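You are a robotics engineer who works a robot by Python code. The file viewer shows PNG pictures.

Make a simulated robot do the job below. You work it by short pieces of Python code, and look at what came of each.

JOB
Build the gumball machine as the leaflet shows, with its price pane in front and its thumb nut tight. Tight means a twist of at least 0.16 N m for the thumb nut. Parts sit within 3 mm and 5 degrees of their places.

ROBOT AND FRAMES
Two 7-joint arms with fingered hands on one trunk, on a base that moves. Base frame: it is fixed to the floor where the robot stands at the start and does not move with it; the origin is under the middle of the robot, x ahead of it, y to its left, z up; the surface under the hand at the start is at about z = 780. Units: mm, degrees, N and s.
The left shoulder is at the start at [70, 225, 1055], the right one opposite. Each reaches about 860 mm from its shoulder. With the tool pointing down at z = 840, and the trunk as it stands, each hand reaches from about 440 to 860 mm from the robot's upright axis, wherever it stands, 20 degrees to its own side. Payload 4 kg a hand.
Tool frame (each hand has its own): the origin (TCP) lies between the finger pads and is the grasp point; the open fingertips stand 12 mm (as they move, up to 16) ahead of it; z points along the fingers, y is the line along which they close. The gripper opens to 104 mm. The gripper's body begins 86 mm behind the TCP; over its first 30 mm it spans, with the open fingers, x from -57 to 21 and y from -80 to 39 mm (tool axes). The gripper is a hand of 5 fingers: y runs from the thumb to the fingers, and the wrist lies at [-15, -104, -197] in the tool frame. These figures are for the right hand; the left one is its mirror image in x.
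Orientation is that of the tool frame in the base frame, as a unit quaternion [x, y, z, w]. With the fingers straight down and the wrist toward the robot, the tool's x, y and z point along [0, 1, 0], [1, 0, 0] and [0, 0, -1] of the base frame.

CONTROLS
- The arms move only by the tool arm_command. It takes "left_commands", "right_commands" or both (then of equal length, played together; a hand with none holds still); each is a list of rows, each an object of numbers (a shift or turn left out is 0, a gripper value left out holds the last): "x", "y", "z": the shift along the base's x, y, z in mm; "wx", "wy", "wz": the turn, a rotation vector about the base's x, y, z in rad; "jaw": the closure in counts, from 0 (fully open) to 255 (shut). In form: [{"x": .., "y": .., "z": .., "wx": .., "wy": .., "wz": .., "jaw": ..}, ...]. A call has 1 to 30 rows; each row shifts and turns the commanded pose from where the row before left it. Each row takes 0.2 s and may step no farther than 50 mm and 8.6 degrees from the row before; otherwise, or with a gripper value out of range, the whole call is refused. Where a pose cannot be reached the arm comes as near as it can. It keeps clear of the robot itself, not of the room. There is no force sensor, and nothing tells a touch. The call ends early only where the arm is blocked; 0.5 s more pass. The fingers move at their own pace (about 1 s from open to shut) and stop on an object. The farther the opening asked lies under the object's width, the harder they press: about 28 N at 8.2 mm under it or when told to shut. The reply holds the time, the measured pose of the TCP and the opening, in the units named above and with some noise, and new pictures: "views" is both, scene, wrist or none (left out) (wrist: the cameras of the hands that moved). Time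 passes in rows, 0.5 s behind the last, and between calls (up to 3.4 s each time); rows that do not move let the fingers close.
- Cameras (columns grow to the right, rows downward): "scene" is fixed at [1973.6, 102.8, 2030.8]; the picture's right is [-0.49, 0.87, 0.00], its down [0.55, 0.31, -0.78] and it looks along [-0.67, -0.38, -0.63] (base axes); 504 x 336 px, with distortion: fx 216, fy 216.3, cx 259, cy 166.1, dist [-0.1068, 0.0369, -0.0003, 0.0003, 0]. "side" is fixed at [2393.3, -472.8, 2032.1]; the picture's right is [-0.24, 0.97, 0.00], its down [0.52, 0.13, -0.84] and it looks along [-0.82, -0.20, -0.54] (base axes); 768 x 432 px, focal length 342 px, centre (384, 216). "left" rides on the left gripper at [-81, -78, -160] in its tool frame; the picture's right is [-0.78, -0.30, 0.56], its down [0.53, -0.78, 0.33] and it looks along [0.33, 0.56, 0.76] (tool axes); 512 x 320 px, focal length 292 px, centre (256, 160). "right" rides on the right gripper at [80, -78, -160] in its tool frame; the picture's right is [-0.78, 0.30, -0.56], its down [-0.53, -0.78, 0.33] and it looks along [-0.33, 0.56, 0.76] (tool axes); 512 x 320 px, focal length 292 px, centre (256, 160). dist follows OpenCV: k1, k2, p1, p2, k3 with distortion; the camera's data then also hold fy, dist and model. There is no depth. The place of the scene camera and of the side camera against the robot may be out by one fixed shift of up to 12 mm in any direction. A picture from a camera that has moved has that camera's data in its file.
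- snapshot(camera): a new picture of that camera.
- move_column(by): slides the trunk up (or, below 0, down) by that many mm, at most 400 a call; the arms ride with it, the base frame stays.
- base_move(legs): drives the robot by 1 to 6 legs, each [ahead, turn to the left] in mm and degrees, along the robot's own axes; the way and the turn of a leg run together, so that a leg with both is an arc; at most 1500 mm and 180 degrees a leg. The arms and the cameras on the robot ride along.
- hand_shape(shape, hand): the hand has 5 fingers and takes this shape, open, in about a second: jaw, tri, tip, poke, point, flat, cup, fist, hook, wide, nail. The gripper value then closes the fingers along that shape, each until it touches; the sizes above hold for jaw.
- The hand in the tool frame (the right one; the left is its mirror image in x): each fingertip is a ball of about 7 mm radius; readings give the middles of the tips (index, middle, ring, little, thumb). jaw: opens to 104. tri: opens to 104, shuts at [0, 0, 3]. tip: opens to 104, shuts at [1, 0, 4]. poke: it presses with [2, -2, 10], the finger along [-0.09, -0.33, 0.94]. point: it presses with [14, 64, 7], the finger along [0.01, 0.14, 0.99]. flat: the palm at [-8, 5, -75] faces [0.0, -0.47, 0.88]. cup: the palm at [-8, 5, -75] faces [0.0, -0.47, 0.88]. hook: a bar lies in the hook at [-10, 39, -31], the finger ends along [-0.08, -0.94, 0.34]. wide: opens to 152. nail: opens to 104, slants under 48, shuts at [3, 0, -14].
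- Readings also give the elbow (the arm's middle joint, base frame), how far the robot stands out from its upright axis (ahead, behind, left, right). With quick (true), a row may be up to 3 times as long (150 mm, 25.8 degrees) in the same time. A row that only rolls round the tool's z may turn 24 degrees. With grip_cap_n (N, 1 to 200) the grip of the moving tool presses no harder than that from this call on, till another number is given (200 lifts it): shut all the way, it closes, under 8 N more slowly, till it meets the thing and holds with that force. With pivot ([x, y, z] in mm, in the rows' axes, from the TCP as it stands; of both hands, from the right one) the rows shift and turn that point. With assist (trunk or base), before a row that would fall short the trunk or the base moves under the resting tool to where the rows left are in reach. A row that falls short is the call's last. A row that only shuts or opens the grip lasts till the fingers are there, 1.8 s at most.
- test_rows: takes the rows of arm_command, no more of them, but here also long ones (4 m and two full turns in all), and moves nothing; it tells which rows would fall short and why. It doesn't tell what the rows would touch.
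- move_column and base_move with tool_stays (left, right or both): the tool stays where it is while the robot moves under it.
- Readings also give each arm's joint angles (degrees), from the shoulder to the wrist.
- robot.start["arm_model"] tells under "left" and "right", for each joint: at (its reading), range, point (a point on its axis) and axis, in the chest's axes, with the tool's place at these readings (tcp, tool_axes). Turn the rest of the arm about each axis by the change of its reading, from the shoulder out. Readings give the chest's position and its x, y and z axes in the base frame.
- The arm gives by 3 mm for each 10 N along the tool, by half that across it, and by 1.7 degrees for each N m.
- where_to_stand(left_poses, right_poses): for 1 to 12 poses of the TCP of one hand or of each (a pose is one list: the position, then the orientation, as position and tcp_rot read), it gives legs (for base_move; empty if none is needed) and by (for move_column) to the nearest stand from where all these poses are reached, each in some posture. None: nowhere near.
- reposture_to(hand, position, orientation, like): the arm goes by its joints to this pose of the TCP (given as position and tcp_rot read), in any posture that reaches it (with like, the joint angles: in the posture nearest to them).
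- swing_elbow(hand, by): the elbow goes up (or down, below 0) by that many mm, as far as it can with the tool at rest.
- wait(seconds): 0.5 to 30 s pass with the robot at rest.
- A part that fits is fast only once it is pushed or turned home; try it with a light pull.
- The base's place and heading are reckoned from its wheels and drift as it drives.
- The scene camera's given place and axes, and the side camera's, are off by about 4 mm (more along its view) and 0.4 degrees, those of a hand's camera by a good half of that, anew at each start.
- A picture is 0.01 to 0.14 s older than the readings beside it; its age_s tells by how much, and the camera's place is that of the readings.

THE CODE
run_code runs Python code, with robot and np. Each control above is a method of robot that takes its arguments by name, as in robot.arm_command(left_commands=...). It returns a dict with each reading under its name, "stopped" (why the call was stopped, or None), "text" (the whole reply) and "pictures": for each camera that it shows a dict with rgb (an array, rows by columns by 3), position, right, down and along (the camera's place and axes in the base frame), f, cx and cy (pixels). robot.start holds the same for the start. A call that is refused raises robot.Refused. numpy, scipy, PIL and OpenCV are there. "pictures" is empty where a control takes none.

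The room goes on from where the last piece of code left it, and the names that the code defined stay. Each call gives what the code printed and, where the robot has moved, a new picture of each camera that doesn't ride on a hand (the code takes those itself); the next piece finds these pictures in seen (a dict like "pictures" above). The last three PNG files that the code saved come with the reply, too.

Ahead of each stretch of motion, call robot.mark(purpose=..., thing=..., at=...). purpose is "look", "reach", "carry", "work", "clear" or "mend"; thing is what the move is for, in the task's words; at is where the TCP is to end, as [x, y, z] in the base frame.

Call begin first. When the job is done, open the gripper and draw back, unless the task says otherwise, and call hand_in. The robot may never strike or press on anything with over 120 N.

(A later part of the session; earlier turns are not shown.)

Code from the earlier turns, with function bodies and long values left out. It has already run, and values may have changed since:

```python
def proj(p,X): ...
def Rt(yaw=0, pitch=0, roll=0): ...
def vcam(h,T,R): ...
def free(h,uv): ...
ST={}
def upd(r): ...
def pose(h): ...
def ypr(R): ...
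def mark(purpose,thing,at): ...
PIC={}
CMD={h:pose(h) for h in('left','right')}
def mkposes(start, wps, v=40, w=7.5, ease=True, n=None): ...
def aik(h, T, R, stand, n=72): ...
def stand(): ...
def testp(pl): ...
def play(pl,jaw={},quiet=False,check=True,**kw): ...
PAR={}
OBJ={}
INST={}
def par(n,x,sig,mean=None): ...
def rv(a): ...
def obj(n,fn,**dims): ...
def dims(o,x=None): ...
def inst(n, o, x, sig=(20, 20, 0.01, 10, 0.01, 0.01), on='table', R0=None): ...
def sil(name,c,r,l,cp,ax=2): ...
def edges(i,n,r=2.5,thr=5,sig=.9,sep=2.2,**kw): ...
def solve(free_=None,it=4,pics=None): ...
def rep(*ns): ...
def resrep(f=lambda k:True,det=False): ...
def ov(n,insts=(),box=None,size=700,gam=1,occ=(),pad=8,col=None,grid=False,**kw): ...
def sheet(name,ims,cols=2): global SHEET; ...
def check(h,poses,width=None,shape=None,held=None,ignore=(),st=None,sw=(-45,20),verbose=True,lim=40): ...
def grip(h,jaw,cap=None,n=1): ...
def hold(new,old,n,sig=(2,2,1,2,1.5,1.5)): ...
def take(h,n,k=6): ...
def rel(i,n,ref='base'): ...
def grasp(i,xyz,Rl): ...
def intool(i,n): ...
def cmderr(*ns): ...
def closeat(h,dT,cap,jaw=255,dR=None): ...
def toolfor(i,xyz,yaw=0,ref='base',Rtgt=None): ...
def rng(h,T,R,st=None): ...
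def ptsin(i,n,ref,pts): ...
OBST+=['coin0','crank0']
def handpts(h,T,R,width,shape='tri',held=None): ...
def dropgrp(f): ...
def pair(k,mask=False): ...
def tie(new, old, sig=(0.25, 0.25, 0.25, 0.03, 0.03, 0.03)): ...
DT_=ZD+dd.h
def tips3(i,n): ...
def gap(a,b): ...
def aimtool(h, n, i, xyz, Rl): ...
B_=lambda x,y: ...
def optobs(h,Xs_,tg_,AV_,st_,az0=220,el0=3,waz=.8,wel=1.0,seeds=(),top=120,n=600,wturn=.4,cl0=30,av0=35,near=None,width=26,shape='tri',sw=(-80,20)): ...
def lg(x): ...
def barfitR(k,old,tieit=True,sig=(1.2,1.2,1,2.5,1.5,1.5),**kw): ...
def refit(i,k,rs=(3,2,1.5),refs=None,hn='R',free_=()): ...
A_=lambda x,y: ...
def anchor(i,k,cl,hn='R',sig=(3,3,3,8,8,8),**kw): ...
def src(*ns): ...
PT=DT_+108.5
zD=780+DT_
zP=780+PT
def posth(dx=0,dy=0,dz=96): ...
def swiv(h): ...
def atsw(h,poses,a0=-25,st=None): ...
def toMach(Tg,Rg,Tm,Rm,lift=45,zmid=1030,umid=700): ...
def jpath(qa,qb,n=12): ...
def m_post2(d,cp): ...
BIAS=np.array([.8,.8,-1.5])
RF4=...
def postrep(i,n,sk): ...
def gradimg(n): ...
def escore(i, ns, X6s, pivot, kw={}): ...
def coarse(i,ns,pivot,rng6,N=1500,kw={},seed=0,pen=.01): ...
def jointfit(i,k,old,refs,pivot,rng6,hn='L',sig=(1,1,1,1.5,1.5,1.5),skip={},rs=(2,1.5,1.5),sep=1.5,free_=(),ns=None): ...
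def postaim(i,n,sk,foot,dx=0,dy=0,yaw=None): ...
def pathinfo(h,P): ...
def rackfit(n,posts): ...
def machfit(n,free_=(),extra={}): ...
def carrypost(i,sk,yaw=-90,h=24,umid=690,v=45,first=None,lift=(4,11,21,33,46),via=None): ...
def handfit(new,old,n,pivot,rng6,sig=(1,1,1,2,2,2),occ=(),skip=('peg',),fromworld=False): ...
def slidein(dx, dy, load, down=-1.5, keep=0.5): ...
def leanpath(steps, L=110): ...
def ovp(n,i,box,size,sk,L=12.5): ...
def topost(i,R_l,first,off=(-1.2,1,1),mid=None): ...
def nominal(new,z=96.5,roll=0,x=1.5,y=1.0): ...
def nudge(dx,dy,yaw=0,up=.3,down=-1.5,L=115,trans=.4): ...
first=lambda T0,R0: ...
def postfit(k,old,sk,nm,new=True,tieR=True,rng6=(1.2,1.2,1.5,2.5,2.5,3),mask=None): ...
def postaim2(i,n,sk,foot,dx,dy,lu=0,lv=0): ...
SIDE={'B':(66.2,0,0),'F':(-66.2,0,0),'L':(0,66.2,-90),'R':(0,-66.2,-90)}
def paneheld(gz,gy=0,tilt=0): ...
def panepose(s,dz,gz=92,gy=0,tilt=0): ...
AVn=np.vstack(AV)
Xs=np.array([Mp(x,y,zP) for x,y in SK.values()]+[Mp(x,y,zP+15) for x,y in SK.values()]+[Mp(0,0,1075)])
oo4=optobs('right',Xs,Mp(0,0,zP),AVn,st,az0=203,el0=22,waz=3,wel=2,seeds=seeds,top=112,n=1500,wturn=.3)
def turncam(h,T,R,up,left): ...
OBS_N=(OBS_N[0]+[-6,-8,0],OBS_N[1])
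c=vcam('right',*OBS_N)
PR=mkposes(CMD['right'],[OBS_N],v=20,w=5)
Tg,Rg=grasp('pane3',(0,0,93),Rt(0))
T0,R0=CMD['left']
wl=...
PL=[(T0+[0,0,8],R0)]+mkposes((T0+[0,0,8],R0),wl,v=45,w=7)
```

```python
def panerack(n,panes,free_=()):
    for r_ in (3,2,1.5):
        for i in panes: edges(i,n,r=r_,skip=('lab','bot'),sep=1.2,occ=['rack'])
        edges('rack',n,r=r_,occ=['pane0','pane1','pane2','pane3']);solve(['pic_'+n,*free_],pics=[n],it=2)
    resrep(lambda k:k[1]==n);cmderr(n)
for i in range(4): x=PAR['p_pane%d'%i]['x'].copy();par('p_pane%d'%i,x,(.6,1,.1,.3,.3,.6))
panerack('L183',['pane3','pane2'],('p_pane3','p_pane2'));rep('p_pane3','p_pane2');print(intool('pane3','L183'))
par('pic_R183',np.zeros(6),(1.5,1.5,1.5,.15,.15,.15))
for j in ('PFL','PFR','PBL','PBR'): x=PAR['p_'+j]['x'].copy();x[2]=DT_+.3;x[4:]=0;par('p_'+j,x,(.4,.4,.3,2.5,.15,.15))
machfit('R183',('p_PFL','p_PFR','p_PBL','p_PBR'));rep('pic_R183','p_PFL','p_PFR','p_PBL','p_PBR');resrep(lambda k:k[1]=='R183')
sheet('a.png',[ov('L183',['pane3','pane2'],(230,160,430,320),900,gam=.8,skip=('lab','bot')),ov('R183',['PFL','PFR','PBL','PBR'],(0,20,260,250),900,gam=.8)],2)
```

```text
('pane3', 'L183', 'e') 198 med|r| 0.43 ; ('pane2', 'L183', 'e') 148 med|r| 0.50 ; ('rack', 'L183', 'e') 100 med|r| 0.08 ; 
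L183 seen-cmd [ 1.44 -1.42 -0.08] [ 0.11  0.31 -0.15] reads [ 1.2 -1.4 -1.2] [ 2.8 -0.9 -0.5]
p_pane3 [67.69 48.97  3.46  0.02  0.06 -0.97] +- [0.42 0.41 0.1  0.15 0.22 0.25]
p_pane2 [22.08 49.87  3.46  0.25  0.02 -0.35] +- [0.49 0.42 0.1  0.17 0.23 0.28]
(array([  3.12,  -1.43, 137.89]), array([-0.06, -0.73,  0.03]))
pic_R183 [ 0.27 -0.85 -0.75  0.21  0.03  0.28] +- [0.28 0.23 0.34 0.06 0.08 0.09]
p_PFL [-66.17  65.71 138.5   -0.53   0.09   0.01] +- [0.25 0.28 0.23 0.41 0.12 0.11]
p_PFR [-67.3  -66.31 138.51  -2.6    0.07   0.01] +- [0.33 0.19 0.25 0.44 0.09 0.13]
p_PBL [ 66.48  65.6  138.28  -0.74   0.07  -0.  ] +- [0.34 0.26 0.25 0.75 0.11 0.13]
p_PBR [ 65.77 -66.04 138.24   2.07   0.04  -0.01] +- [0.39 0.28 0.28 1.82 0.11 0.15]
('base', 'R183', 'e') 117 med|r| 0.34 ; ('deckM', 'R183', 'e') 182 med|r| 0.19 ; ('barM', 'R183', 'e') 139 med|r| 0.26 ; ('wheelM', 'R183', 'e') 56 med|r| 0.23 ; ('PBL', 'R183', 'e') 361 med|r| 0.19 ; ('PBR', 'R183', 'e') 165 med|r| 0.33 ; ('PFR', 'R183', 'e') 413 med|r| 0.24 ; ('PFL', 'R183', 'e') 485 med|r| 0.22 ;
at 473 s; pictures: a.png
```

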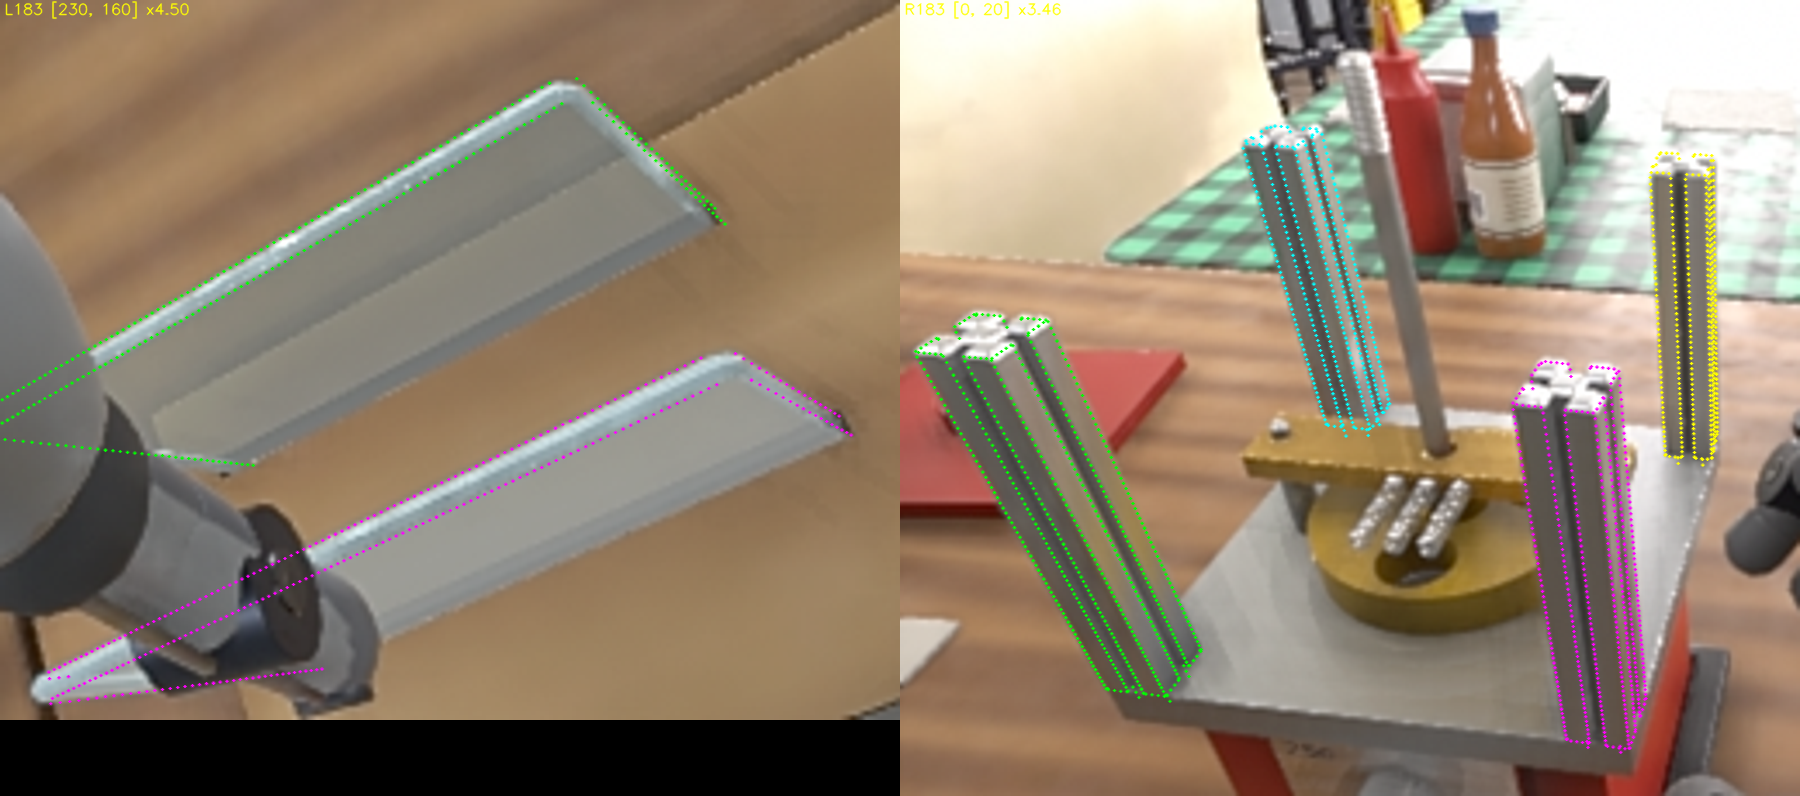

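```python
def m_glass(d,cp):
    r,w,H,c=d.r,d.w-d.r,d.H-d.r,d.c;e={}
    e.update(sil('top',(0,-w+c,H),r,2*(w-c),cp,ax=1));e.update(sil('bot',(0,-w+c,r),r,2*(w-c),cp,ax=1));e.update(sil('L',(0,w,r+c),r,H-r-2*c,cp));e.update(sil('R',(0,-w,r+c),r,H-r-2*c,cp));t=-r*.8
    e.update({'lab_t':[(t,-d.lw,d.l1),(t,d.lw,d.l1)],'lab_b':[(t,-d.lw,d.l0),(t,d.lw,d.l0)],'lab_l':[(t,d.lw,d.l0),(t,d.lw,d.l1)],'lab_r':[(t,-d.lw,d.l0),(t,-d.lw,d.l1)]})
    return dict(e=e,b=[(-.3,.3,-d.w,d.w,0,d.H)],p={'TL':(0,w,H),'TR':(0,-w,H),'BL':(0,w,r),'BR':(0,-w,r),'SL':(0,w,14),'SR':(0,-w,14)})
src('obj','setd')
obj('glass',m_glass,r=(1.8,.4),w=(60.9,1),H=(106.8,1.5),c=(4,.01),lw=(32,.01),l0=(58.6,.01),l1=(90.2,.01))
for i in range(4):
    x=PAR['p_pane%d'%i]['x'].copy();dropgrp(lambda q:q[0]=='pane%d'%i);inst('pane%d'%i,'glass',x,(.6,1,.1,.3,.3,.6),on='rack')
panerack('L183',['pane3','pane2'],('p_pane3','p_pane2','d_glass'));rep('p_pane3','p_pane2','d_glass');print(intool('pane3','L183'));resrep(lambda k:k[0] in('pane3','pane2'),det=True)
sheet('a.png',[ov('L183',['pane3','pane2'],(230,160,430,320),1300,gam=.8,skip=('lab','bot'),occ=['rack'])],2)
```

```text
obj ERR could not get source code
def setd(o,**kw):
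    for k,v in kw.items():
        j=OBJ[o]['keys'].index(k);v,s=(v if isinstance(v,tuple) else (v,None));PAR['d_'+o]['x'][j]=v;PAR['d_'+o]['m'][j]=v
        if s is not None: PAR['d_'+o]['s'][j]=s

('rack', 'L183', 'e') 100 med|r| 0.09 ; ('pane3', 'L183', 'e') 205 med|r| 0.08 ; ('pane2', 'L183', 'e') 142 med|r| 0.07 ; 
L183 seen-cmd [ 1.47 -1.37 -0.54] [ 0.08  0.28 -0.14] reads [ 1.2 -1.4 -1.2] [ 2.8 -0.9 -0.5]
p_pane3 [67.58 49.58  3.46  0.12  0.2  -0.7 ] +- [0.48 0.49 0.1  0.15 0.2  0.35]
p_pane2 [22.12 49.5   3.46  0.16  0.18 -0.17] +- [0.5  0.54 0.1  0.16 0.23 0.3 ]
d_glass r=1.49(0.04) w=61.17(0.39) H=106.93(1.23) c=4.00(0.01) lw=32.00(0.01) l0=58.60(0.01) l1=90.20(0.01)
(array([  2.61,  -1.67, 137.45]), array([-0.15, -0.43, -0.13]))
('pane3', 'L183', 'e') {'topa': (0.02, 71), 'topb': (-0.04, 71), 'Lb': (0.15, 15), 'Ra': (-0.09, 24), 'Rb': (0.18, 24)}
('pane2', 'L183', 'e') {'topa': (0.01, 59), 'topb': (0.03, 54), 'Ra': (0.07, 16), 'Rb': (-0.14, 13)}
at 473 s; pictures: a.png
```

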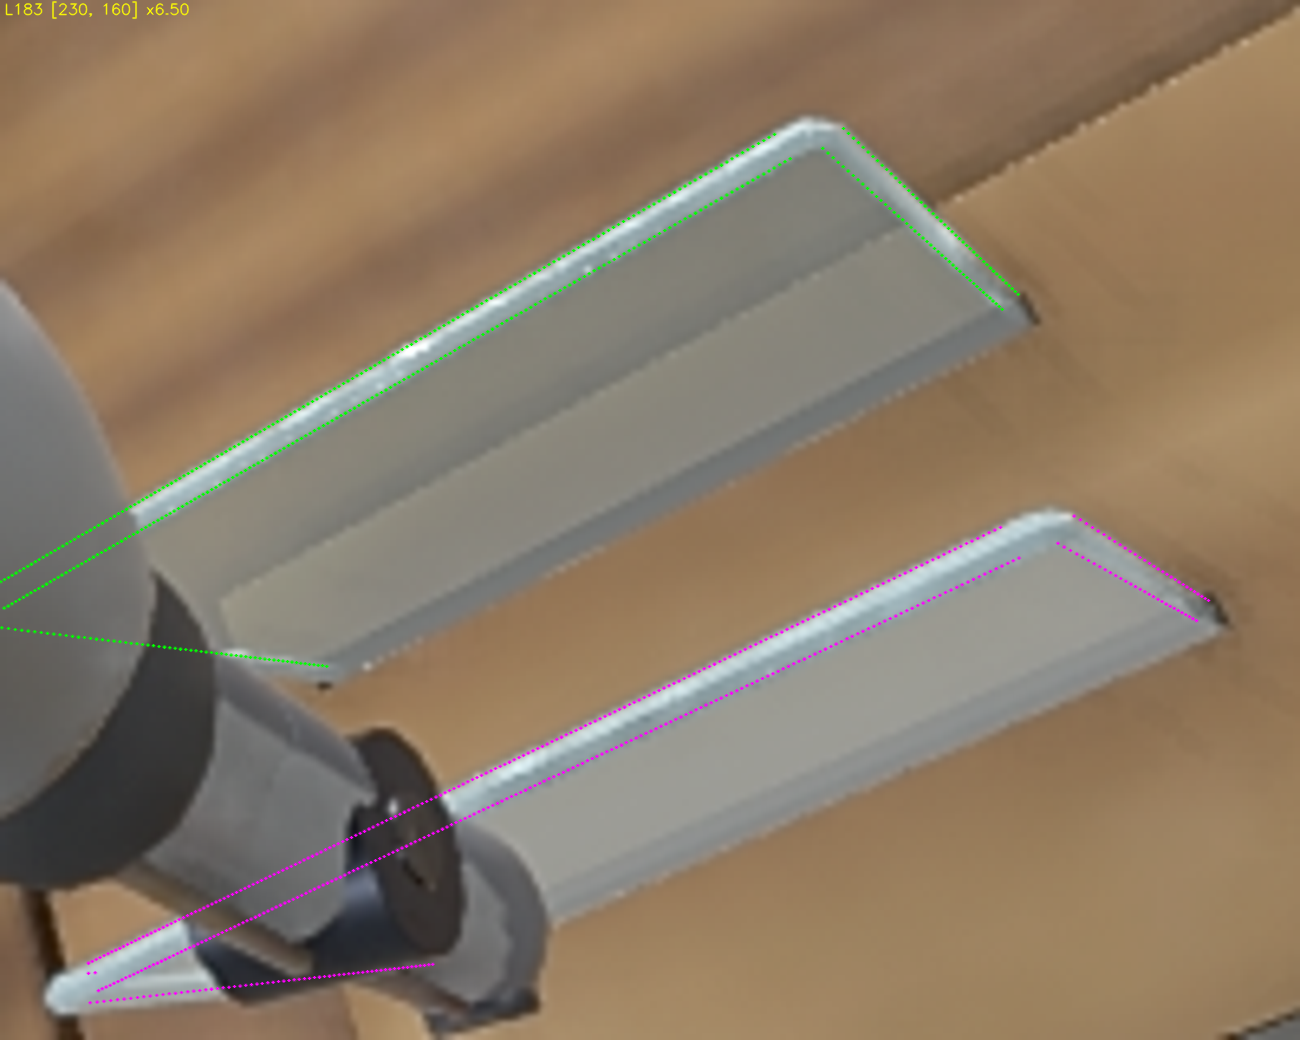

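```python
import inspect
print([k for k in INST.keys()][-40:])
for h in ('left','right'):
    T,R=pose(h);print(h,T,ypr(R),ST[h+'_gripper_width'],ST[h+'_shape'],ST[h+'_joint angles'],CMD[h][0])
from PIL import Image
Image.fromarray(np.hstack([PIC['L183']['rgb'],PIC['R183']['rgb']])).resize((2048,640),Image.LANCZOS).save('a.png')
print(list(PIC['L183'].keys()))
```

```text
['PBL', 'pB150', 'pB0', 'pB151', 'pB152', 'pB153', 'pB154', 'pB155', 'pB156', 'pB157', 'pB158', 'pB159', 'pB160', 'pB161', 'PBR', 'pC163', 'pC164', 'pC0', 'pC165', 'pCx', 'pC166', 'pC167', 'pC168', 'pC169', 'pC170', 'pC171', 'pC172', 'pC173', 'pC174', 'PFR', 'pD176', 'pD0', 'pD177', 'pD178', 'pDx', 'pD179', 'pD180', 'pD181', 'pD182', 'PFL']
left [725.6  666.12 921.3 ] [-0.17  0.35 -0.1 ] 94.8 tri [-38.9, 42.0, 52.9, 48.0, 85.8, -36.6, -40.1] [724.43 667.52 922.5 ]
right [ 330.38 -328.13  997.  ] [-13.72  16.4   39.23] 40.5 tri [28.9, 31.3, -33.1, 62.4, 109.0, -56.2, -45.9] [ 330.91 -328.04  996.69]
['position', 'right', 'down', 'along', 'f', 'cx', 'cy', 'age_s', 'rgb', 'T', 'R', 'hand', 'Tm', 'Rm', 'st', 'name', 'tips', 'cmd', 'mask', 'cmds', 'shape']
at 473 s; pictures: none, as the robot has not moved
```

```python
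Image.fromarray(np.hstack([PIC['L183']['rgb'],PIC['R183']['rgb']])).resize((2048,640),Image.LANCZOS).save('a.png')
```

```text
at 473 s; pictures: none, as the robot has not moved
```

```python
sheet('a.png',[ov('L183',['pane3','pane2'],box=(0,0,512,320),size=1000)],cols=1)
Tg,Rg=aimtool('left','L183','pane3',np.array([0,0,93])+BIAS,Rt(0));print(Tg,ypr(Rg))
print(intool('pane3','L183'))
P=mkposes(CMD['left'],[(Tg,Rg)],v=15)
print(len(P));check('left',P,width=22,shape='tri',ignore=('pane3',))
print(ST['left_fingertips'])
```

```text
[723.27 670.05 876.53] [ 0.    1.09 -0.01]
(array([  2.61,  -1.67, 137.45]), array([-0.15, -0.43, -0.13]))
5
check 5 {'hand-pane2': (9, 4, 12)}
[[-8.1, 56.4, 3.8], [8.7, 51.7, 5.6], [24.8, -7.7, -56.0], [36.1, -9.0, -61.2], [-0.2, -58.6, 2.0]]
at 473 s; pictures: a.png
```

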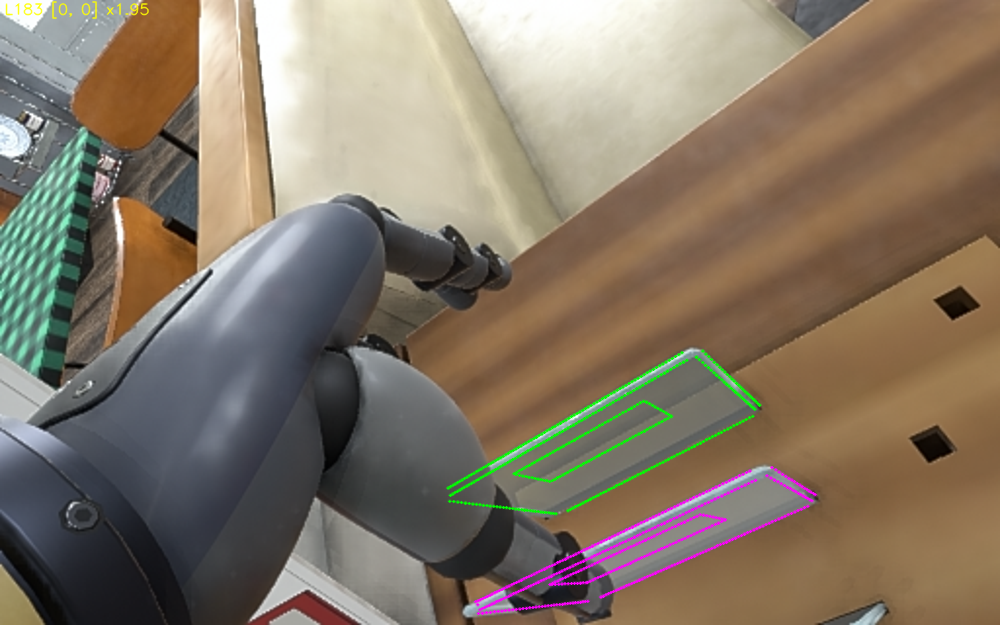

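```python
mark('reach','plain pane',Tg)
T0,R0=CMD['left']
mid=np.r_[Tg[:2],907.]
P=mkposes(CMD['left'],[(mid,Rg)],n=4,ease=False)+mkposes((mid,Rg),[(Tg,Rg)],n=3)
play({'left':P},{'left':[200]*len(P)})
take('left','L184');panerack('L184',['pane3','pane2'])
print(intool('pane3','L184'));tips3('pane3','L184')
sheet('a.png',[ov('L184',['pane3','pane2'],box=(0,0,512,320),size=1000)],cols=1)
```

```text
EXTRA {"left joints allow a turn about the tool's z of": [0.0, 0.0]}
left at [725.7 669.6 875.9] ypr [-0.3  1.1  0.1] err [ 2.4 -0.4 -0.6] [ 0.1 -0.1 -0.3] w 25.9 q [-28, 43, 53, 33, 90, -36, -57] elb [ 393  521 1217] {'cam': 794, 'wrist': 871, 'fore': 696, 'leaf': 99} n 7 t 475.7
('pane3', 'L184', 'e') 155 med|r| 0.34 ; ('pane2', 'L184', 'e') 278 med|r| 0.17 ; ('rack', 'L184', 'e') 99 med|r| 0.08 ; 
L184 seen-cmd [ 1.34 -0.39 -0.77] [-0.03 -0.23 -0.39] reads [ 2.4 -0.4 -0.6] [ 1.5 -0.5  0.7]
(array([ 0.66,  1.78, 91.27]), array([-0.25,  0.51, -0.11]))
tips in part [[17.3, -6.0, 88.3], [17.5, 9.6, 89.7], [-12.4, 0.6, 89.8]]
at 476 s; pictures: scene, side, a.png
```

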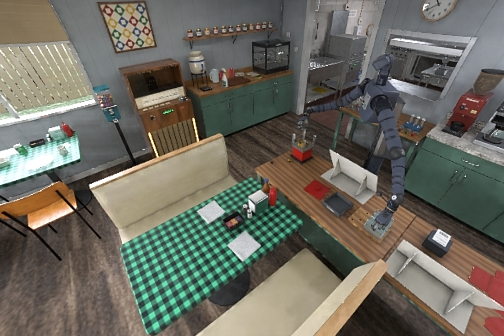

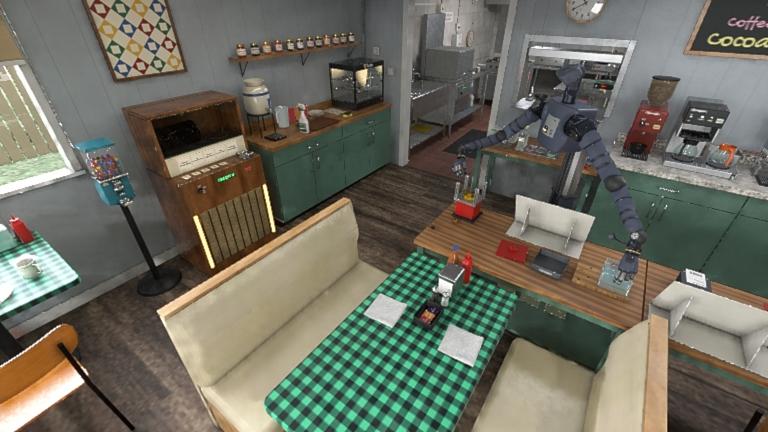

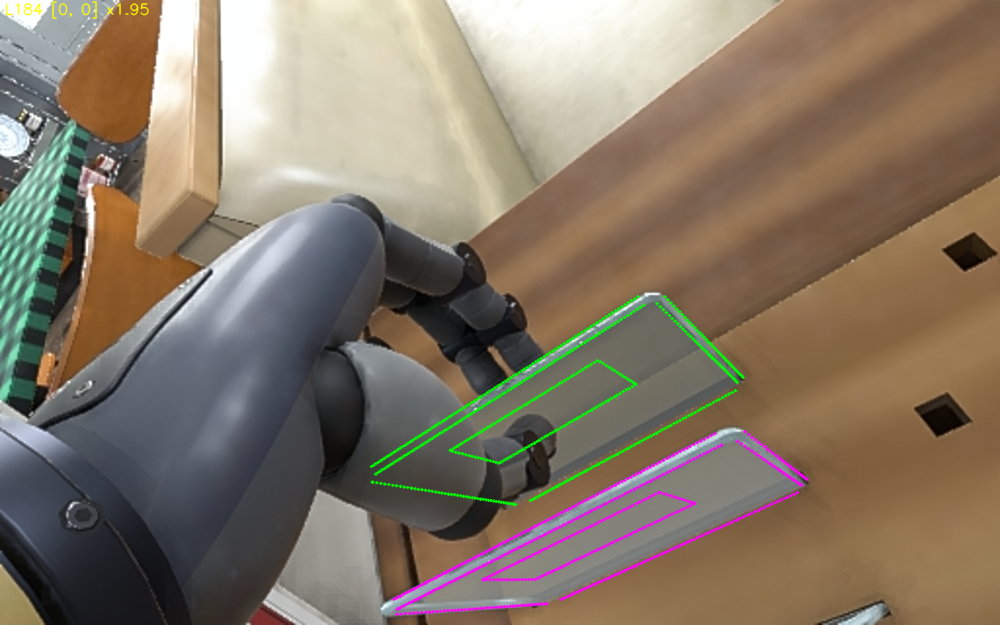

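```python
closeat('left',np.array([-0.9,-0.8,0.3]),16)
take('left','L185');
for r_ in (3,2,1.5):
    edges('pane2','L185',r=r_,skip=('lab','bot'),sep=1.2,occ=['rack']);edges('rack','L185',r=r_,occ=['pane0','pane1','pane2','pane3']);solve(['pic_L185'],pics=['L185'],it=2)
cmderr('L185');print(intool('pane3','L185'));tips3('pane3','L185')
sheet('a.png',[ov('L185',['pane3','pane2'],box=(160,100,460,320),size=1000)],cols=1)
```

```text
left w 0.0 [[-7.0, 5.3, 3.4], [8.1, 5.9, 3.8], [25.2, -7.5, -57.4], [36.2, -7.5, -64.3], [0.2, -7.3, 2.7]] t 477.2 None
L185 seen-cmd [ 1.93 -0.11 -2.08] [ 0.05 -0.25 -0.35] reads [ 1.   0.1 -1. ] [ 1.   0.1 -0.4]
(array([ 0.34,  1.26, 90.27]), array([-0.21,  0.53, -0.03]))
tips in part [[5.6, -5.8, 86.9], [6.3, 9.3, 86.5], [-6.9, 1.5, 87.5]]
at 477 s; pictures: scene, side, a.png
```

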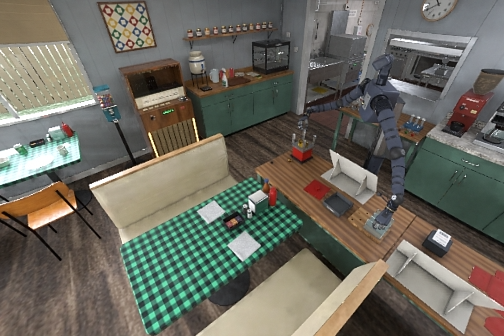

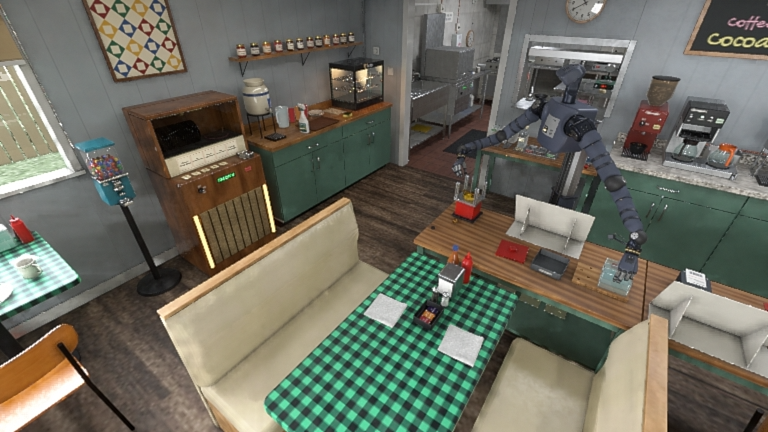

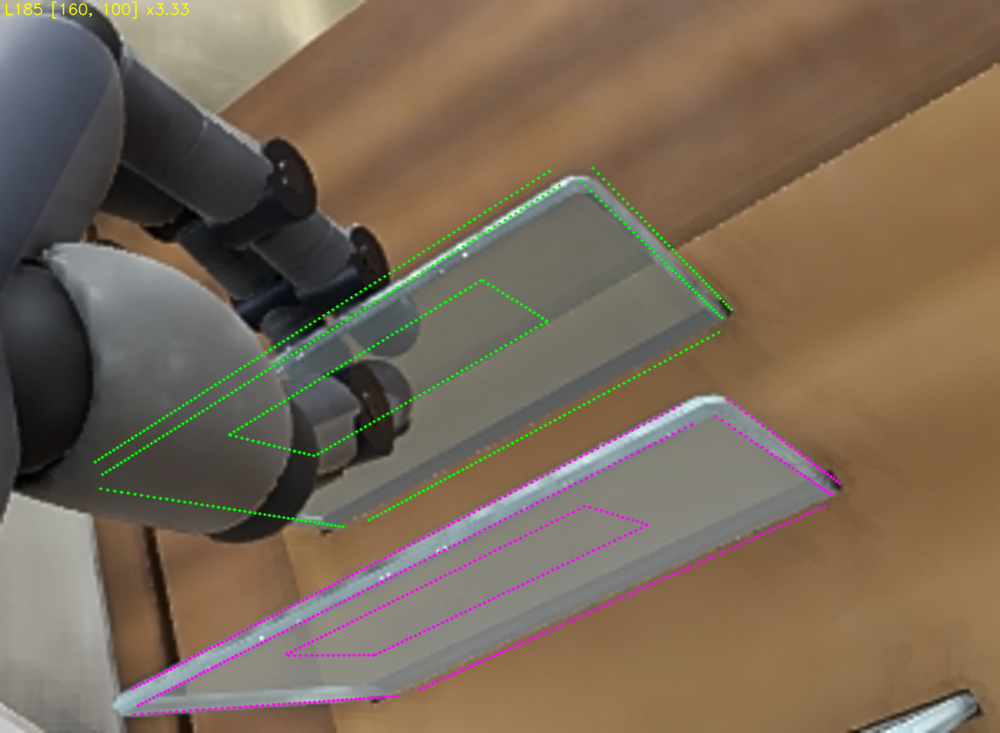

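```python
if 'pane3' in OBST: OBST.remove('pane3')
T0,R0=CMD['left'];gz=92
Tm,Rm=panepose('L',120,gz);print(Tm,ypr(Rm),zP,zD)
lift=mkposes(CMD['left'],[(T0+[0,0,24],R0)],n=3,ease=False)
wps=[(T0+[0,-10,70],R0),((715,480,1020),Rt(-15)),((680,180,1125),Rt(-45)),(Tm+[70,130,20],Rt(-80)),(Tm,Rm)]
P=mkposes(lift[-1],wps,v=45)
o=pathinfo('left',lift+P)
check('left',lift+P,width=3,shape='tri',held=paneheld(gz))
print(testp({'left':lift+P}))
print([tuple(np.round(p[0]).astype(int)) for p in P])
```

```text
[ 452.05 -152.82 1130.04] [-92.16  -0.     0.  ] 1026.5415153815145 918.0415153815145
end q [ 35.  22. -38. 110.  40. -84.   5.] min margin 15 max q2 61 elb [ 497.  225. 1183.] leaf 83 n 26
check 26 {'hand-pane2': (20, 0, 12), 'held-table': (11, 0, ''), 'held-rack': (-8, 0, ''), 'held-PBL': (9, 25, ''), 'held-PFL': (9, 25, '')}
True
[(np.int64(722), np.int64(666), np.int64(923)), (np.int64(722), np.int64(647), np.int64(961)), (np.int64(721), np.int64(608), np.int64(982)), (np.int64(719), np.int64(565), np.int64(995)), (np.int64(717), np.int64(523), np.int64(1007)), (np.int64(715), np.int64(480), np.int64(1020)), (np.int64(712), np.int64(439), np.int64(1036)), (np.int64(709), np.int64(398), np.int64(1052)), (np.int64(706), np.int64(357), np.int64(1069)), (np.int64(702), np.int64(316), np.int64(1085)), (np.int64(697), np.int64(275), np.int64(1100)), (np.int64(690), np.int64(233), np.int64(1113)), (np.int64(682), np.int64(190), np.int64(1123)), (np.int64(668), np.int64(149), np.int64(1130)), (np.int64(644), np.int64(113), np.int64(1137)), (np.int64(614), np.int64(80), np.int64(1142)), (np.int64(583), np.int64(49), np.int64(1146)), (np.int64(553), np.int64(17), np.int64(1149)), (np.int64(525), np.int64(-18), np.int64(1150)), (np.int64(502), np.int64(-56), np.int64(1148)), (np.int64(481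), np.int64(-94), np.int64(1143)), (np.int64(461), np.int64(-133), np.int64(1135)), (np.int64(452), np.int64(-153), np.int64(1130))]
at 477 s; pictures: scene, side
```

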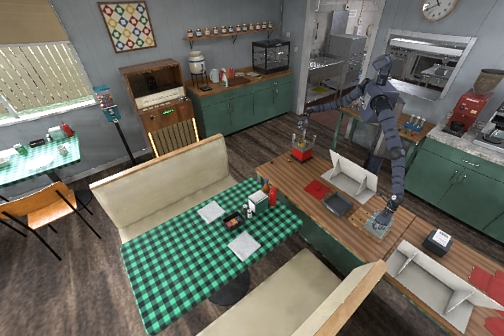

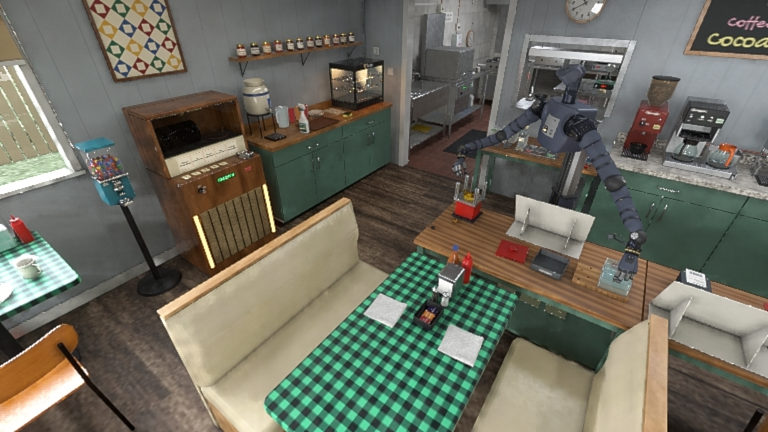

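```python
mark('carry','plain pane',panepose('L',0,gz)[0])
play({'left':lift})
take('left','L186')
def rackpic(n,panes):
    for r_ in (3,2,1.5):
        for i in panes: edges(i,n,r=r_,skip=('lab','bot'),sep=1.2,occ=['rack'])
        edges('rack',n,r=r_,occ=['pane0','pane1','pane2','pane3']);solve(['pic_'+n],pics=[n],it=2)
    cmderr(n)
rackpic('L186',['pane2'])
hold('g3_0','pane3','L185',(1,1,1,2,2,2))
handfit('g186','g3_0','L186',(0,0,89),(1.5,2,2,3,4,3),skip=('lab',))
sheet('a.png',[ov('L186',['g186'],box=(160,100,460,320),size=800),ov('L186',[],box=(160,100,460,320),size=800)],cols=2)
```

```text
EXTRA {"left joints allow a turn about the tool's z of": [20.0, 0.0]}
left at [721.9 669.5 901.2] ypr [-0.3  1.   0.1] err [-0.5  0.2  0.4] [ 0.1  0.  -0.3] w 0.0 q [-35, 41, 53, 43, 87, -36, -47] elb [ 374  540 1223] {'cam': 793, 'wrist': 870, 'fore': 718, 'leaf': 116} n 3 t 478.3
L186 seen-cmd [ 0.39 -0.18 -1.05] [ 0.03 -0.18 -0.36] reads [-0.5  0.2  0.4] [ 0.5 -0.2 -0.2]
coarse [-0.04  0.06 -1.12  1.28  1.66 -2.01] gain 1.50
('g186', 'L186', 'e') 225 med|r| 0.14 ; 
TCP in part [ 0.3   0.98 91.84] [ 2.51  2.26 -0.71]
tips in part [[6.3, -7.5, 88.6], [6.0, 9.3, 88.2], [-6.5, 1.0, 88.6]]
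at 478 s; pictures: scene, side, a.png
```

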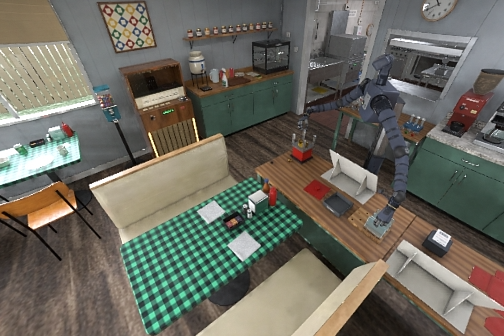

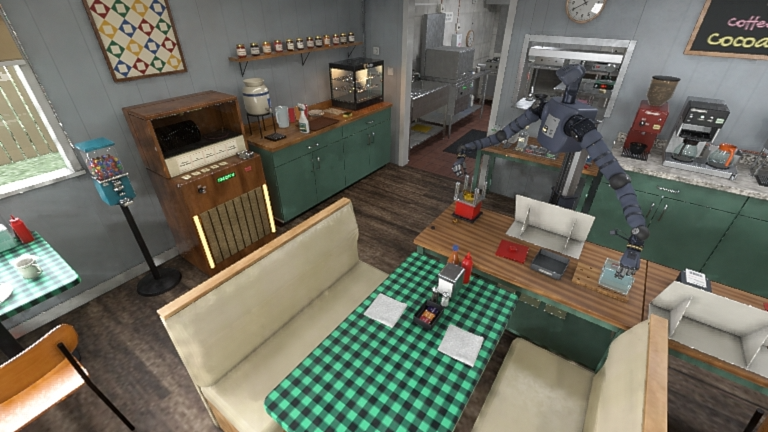

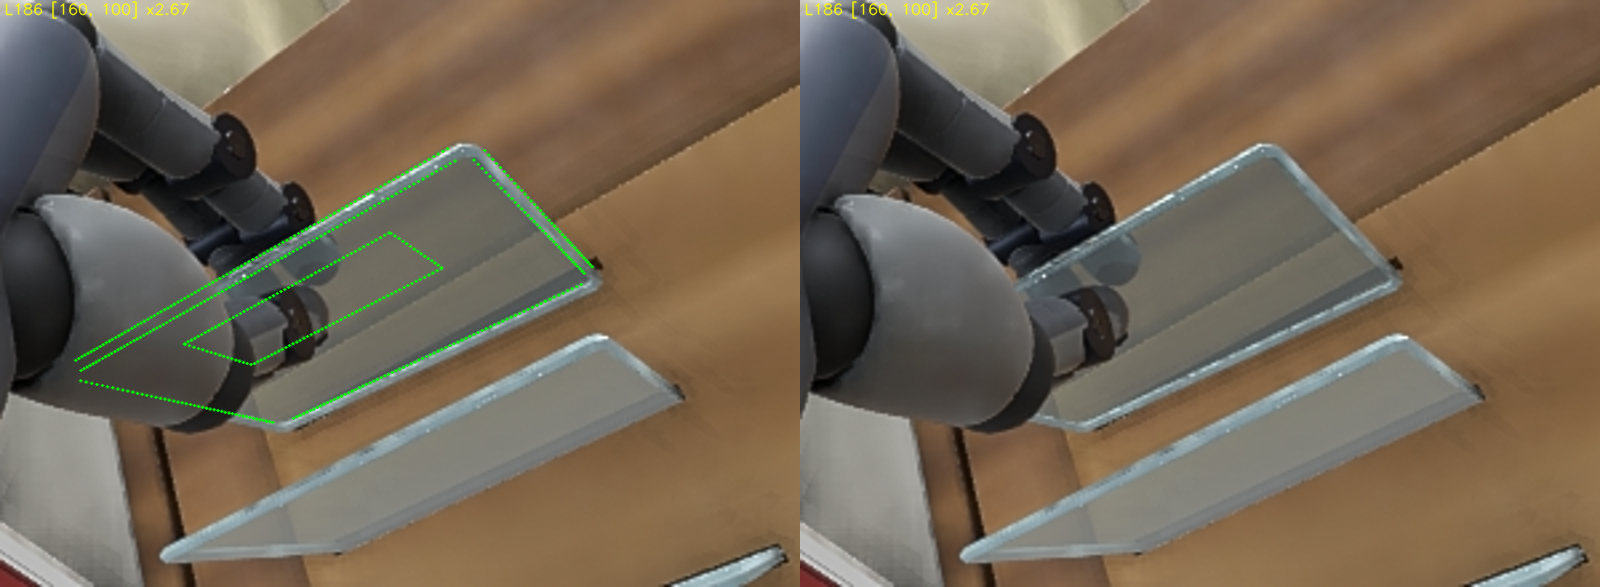

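```python
Tm,Rm=toolfor('g186',(0,66.2,DT_+120),-90);print(Tm,ypr(Rm))
wps=[(T0+[0,-10,70],R0),((715,480,1020),Rt(-15)),((680,180,1125),Rt(-45)),(Tm+[70,130,20],Rt(-80)),(Tm,Rm)]
P=mkposes(CMD['left'],wps,v=45)
o=pathinfo('left',P)
check('left',P,width=3,shape='tri',held=paneheld(gz))
play({'left':P})
pair(187);tie('R187','R183')
sheet('a.png',[ov('L187',[],box=(0,0,512,320),size=900),ov('R187',[],box=(0,0,512,320),size=900)],cols=2)
```

```text
[ 453.02 -153.15 1130.  ] [-89.66   2.26  -0.71]
end q [ 34.  23. -38. 111.  39. -81.   8.] min margin 16 max q2 61 elb [ 496.  234. 1180.] leaf 80 n 23
check 23 {'hand-pane2': (37, 0, 11), 'held-rack': (30, 0, ''), 'held-PBL': (9, 22, ''), 'held-PFL': (10, 22, '')}
EXTRA {"left joints allow a turn about the tool's z of": [190.0, -70.0]}
left at [ 451.8 -152.  1133.8] ypr [-89.8   2.   -0.4] err [-1.2  1.1  3.8] [ 0.3 -0.3 -0.1] w 0.0 q [37, 27, -43, 112, 41, -79, 12] elb [ 520  239 1199] {'cam': 246, 'wrist': 145, 'fore': 241, 'leaf': 108} n 23 t 483.3
at 483 s; pictures: scene, side, a.png
```

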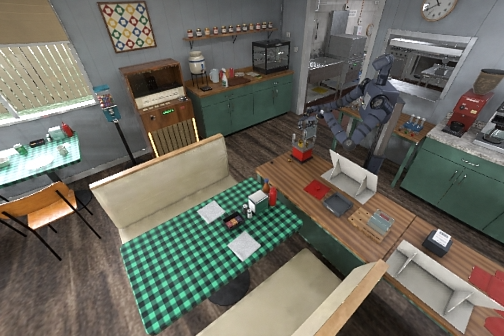

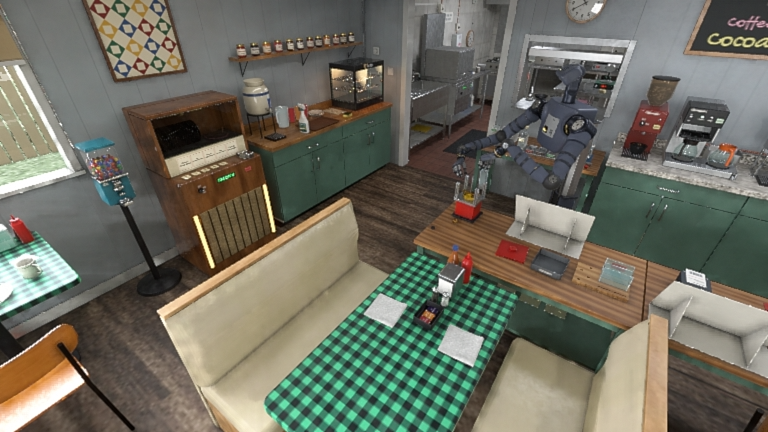

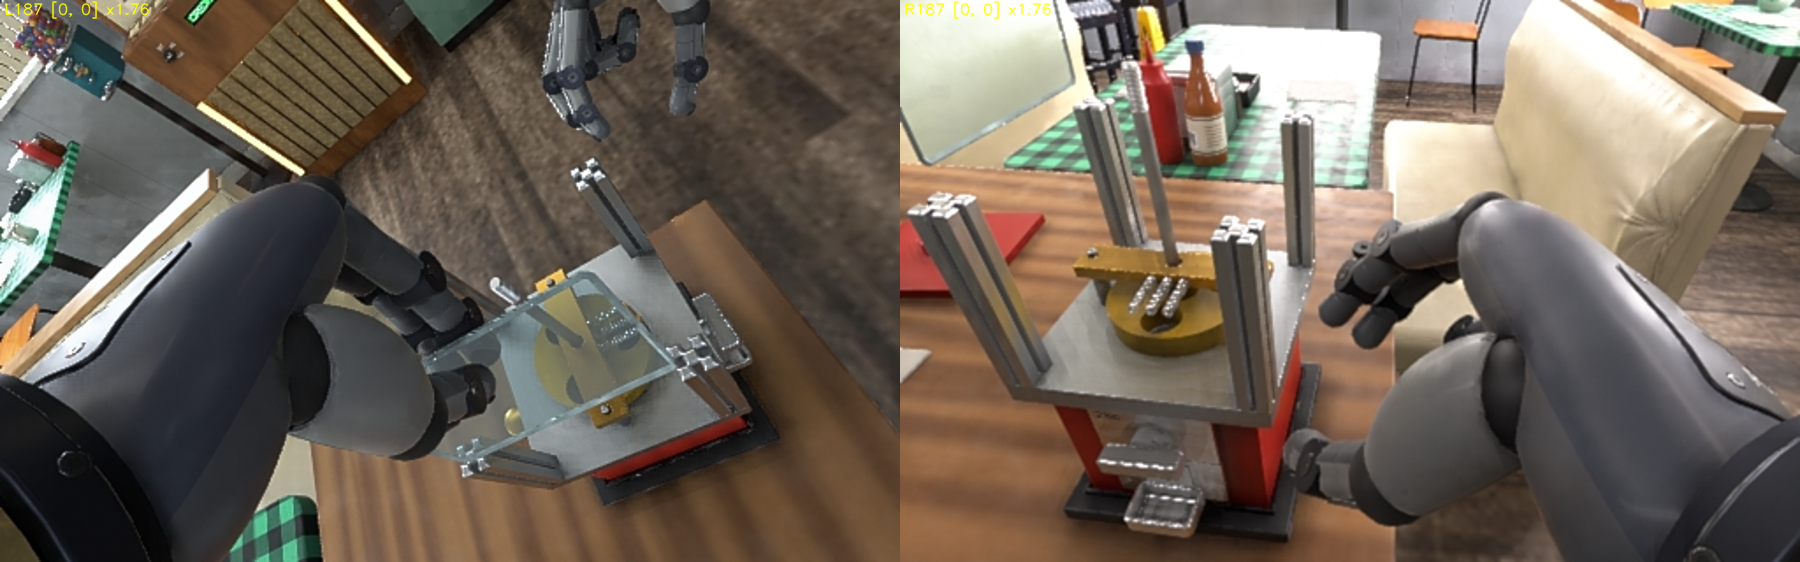

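```python
SKP={'L':('lab',),'R':('lab',)}
jointfit('g187',187,'g186',RF4,(0,0,89),(1.5,2,2,3,4,3),skip=SKP,sep=1.2)
def grep_(i,k,side):
    n='L%d'%k;d=dims('glass');x,y,yw=SIDE[side]
    pts=ptsin(i,n,'base',[(0,d.w,0),(0,-d.w,0),(0,d.w,d.H),(0,-d.w,d.H)])
    print('corners BL,BR,TL,TR (machine frame, z above post tops):',(pts-[0,0,PT]).round(2).tolist());print('rel',*[a.round(2) for a in rel(i,n)],'TCP in part',*[a.round(2) for a in intool(i,n)])
grep_('g187',187,'L')
for p in('PFL','PBL','PFR','PBR'): print(p,ptsin(p,'L187','base',[(0,0,dims('post').H if hasattr(dims('post'),'H') else 0)]),rel(p,'L187'))
print(dims('post'),dims('glass'))
sheet('a.png',[ov('L187',['g187','PFL','PBL'],box=(230,140,430,290),size=900),ov('R187',['g187','PFL','PBL'],box=(0,0,200,150),size=900),ov('L187',[],box=(230,140,430,290),size=900),ov('R187',[],box=(0,0,200,150),size=900)],cols=2)
```

```text
coarse [ 0.88  1.09 -2.39 -0.3   2.92 -0.05] gain 1.32
('deckM', 'L187', 'e') 106 med|r| 0.26 ; ('deckM', 'R187', 'e') 182 med|r| 0.19 ; ('g187', 'L187', 'e') 231 med|r| 0.12 ; ('g187', 'R187', 'e') 123 med|r| 0.24 ; 
L187 seen-cmd [-0.64  0.93  4.49] [ 0.34 -0.24 -0.03] reads [-1.2  1.1  3.8] [0.4 2.8 3.4]
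corners BL,BR,TL,TR (machine frame, z above post tops): [[61.4, 71.14, 13.14], [-60.93, 72.12, 13.72], [61.85, 64.38, 119.86], [-60.49, 65.35, 120.43]]
rel [  0.23  71.63 259.97] [-90.47   3.62  -0.27] TCP in part [-1.15 -0.33 94.51] [ 2.92  5.55 -0.38]
PFL [[-66.15  65.53 247.02]] (array([-66.17,  65.71, 138.5 ]), array([-0.53,  0.01,  0.09]))
PBL [[ 66.47  65.47 246.8 ]] (array([ 66.48,  65.6 , 138.28]), array([-0.74, -0.  ,  0.07]))
PFR [[-67.3  -66.44 247.03]] (array([-67.3 , -66.31, 138.51]), array([-2.6 ,  0.01,  0.07]))
PBR [[ 65.76 -66.11 246.76]] (array([ 65.77, -66.04, 138.24]), array([ 2.07, -0.01,  0.04]))
{'a': np.float64(8.733241394572916), 'g': np.float64(2.3), 'c': np.float64(4.0), 'H': np.float64(108.52368411847937), 'p': np.float64(4.7), 'L': np.float64(12.0), 'tp': np.float64(4.0)} {'r': np.float64(1.493040205004493), 'w': np.float64(61.17026856815646), 'H': np.float64(106.93159323263092), 'c': np.float64(4.0), 'lw': np.float64(32.0), 'l0': np.float64(58.6), 'l1': np.float64(90.2)}
at 483 s; pictures: a.png
```

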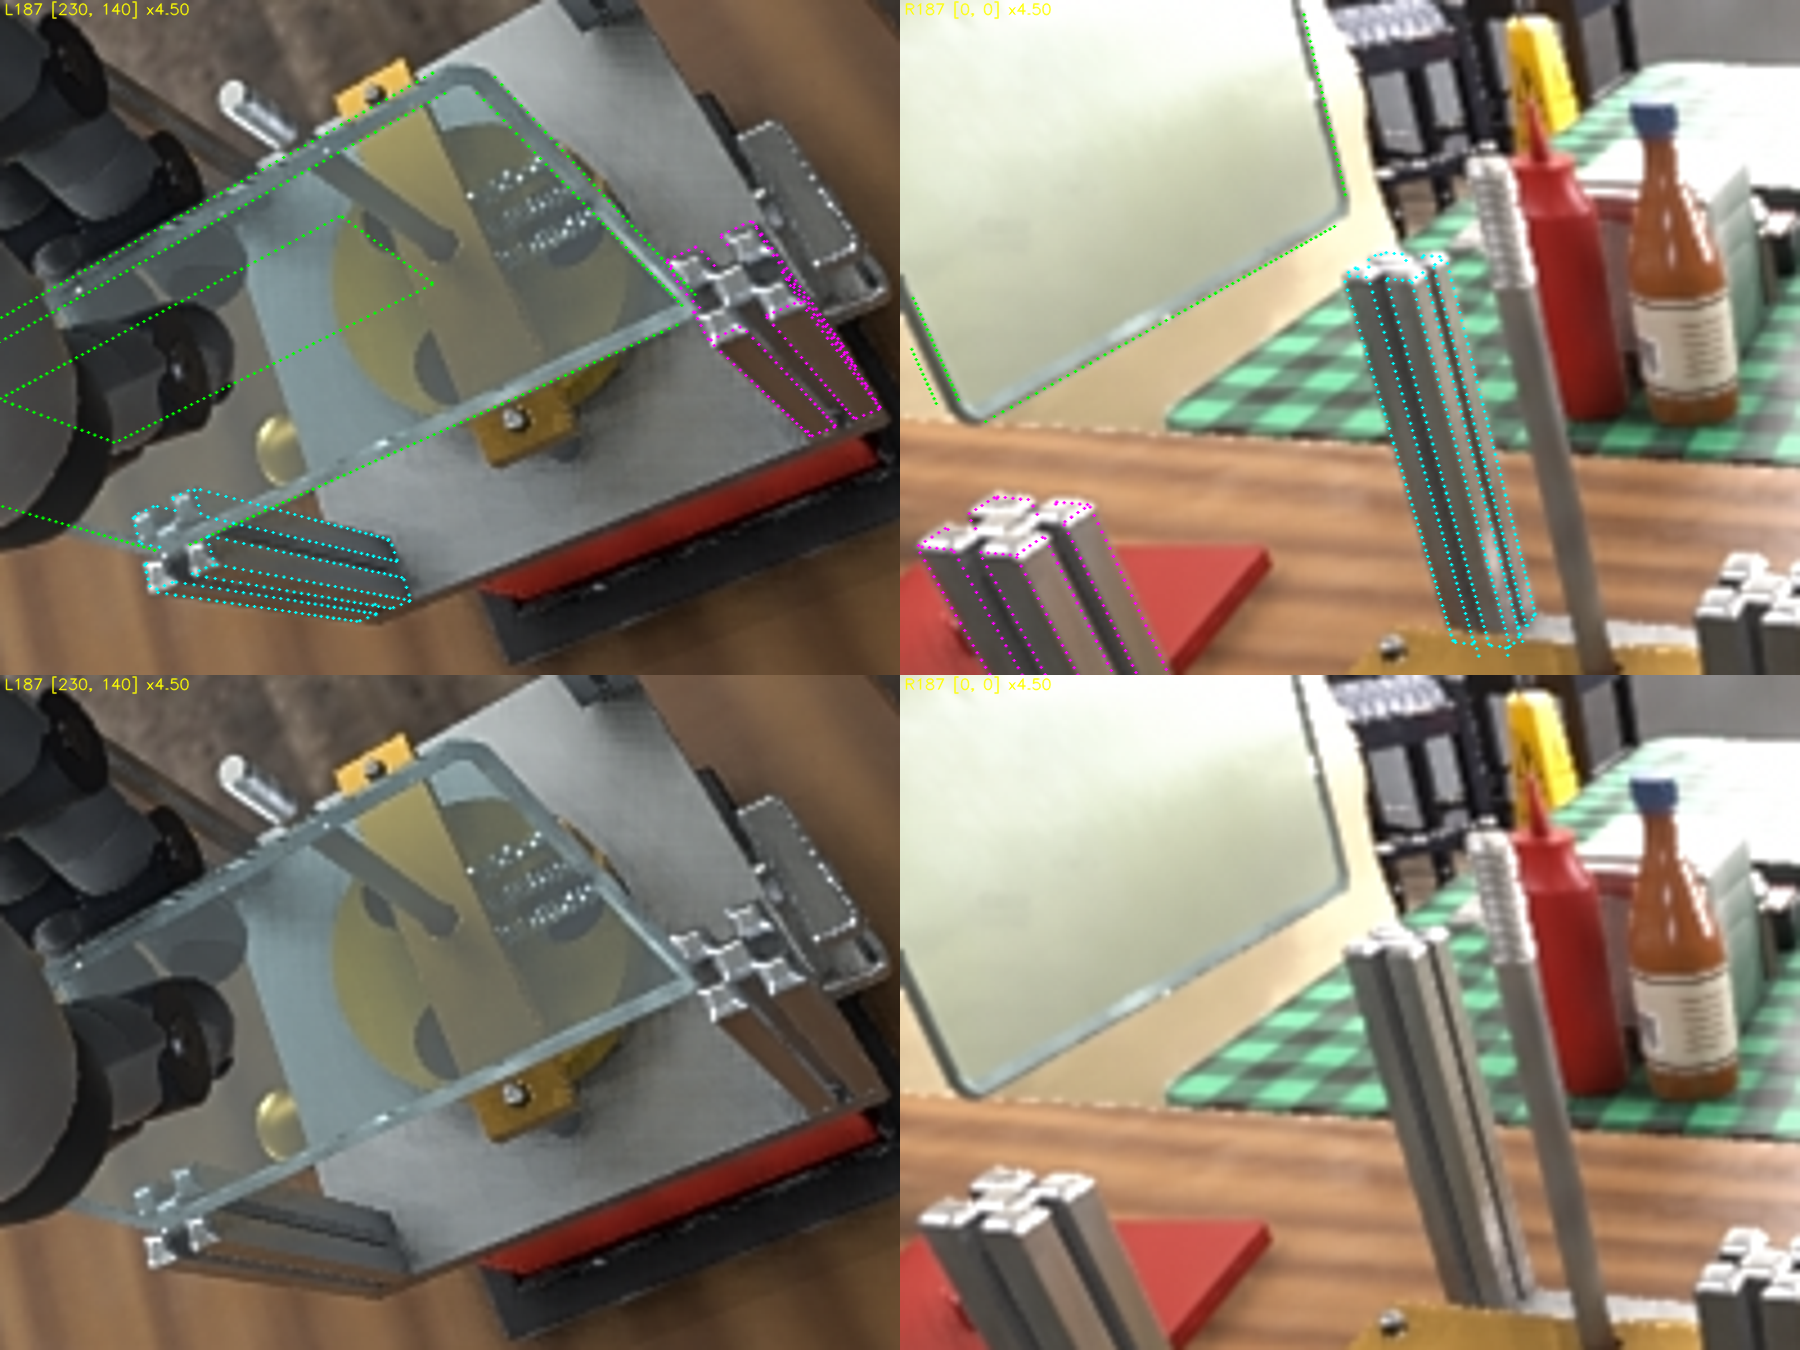

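```python
def m_glassT(d,cp):
    o=m_glass(d,cp);o['b']=[(-.01,.01,-.01,.01,50,50.01)];return o
print([k for k in PAR if 'glass' in k]);print(OBJ['glass'].keys())
d=dims('glass')
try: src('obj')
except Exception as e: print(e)
print(PAR[[k for k in PAR if 'glass' in k][0]])
```

```text
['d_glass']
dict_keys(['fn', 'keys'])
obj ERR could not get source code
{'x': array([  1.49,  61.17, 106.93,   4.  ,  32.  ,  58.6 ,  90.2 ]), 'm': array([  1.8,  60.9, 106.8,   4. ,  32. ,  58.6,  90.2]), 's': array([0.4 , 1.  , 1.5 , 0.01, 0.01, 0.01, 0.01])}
at 483 s; pictures: none, as the robot has not moved
```

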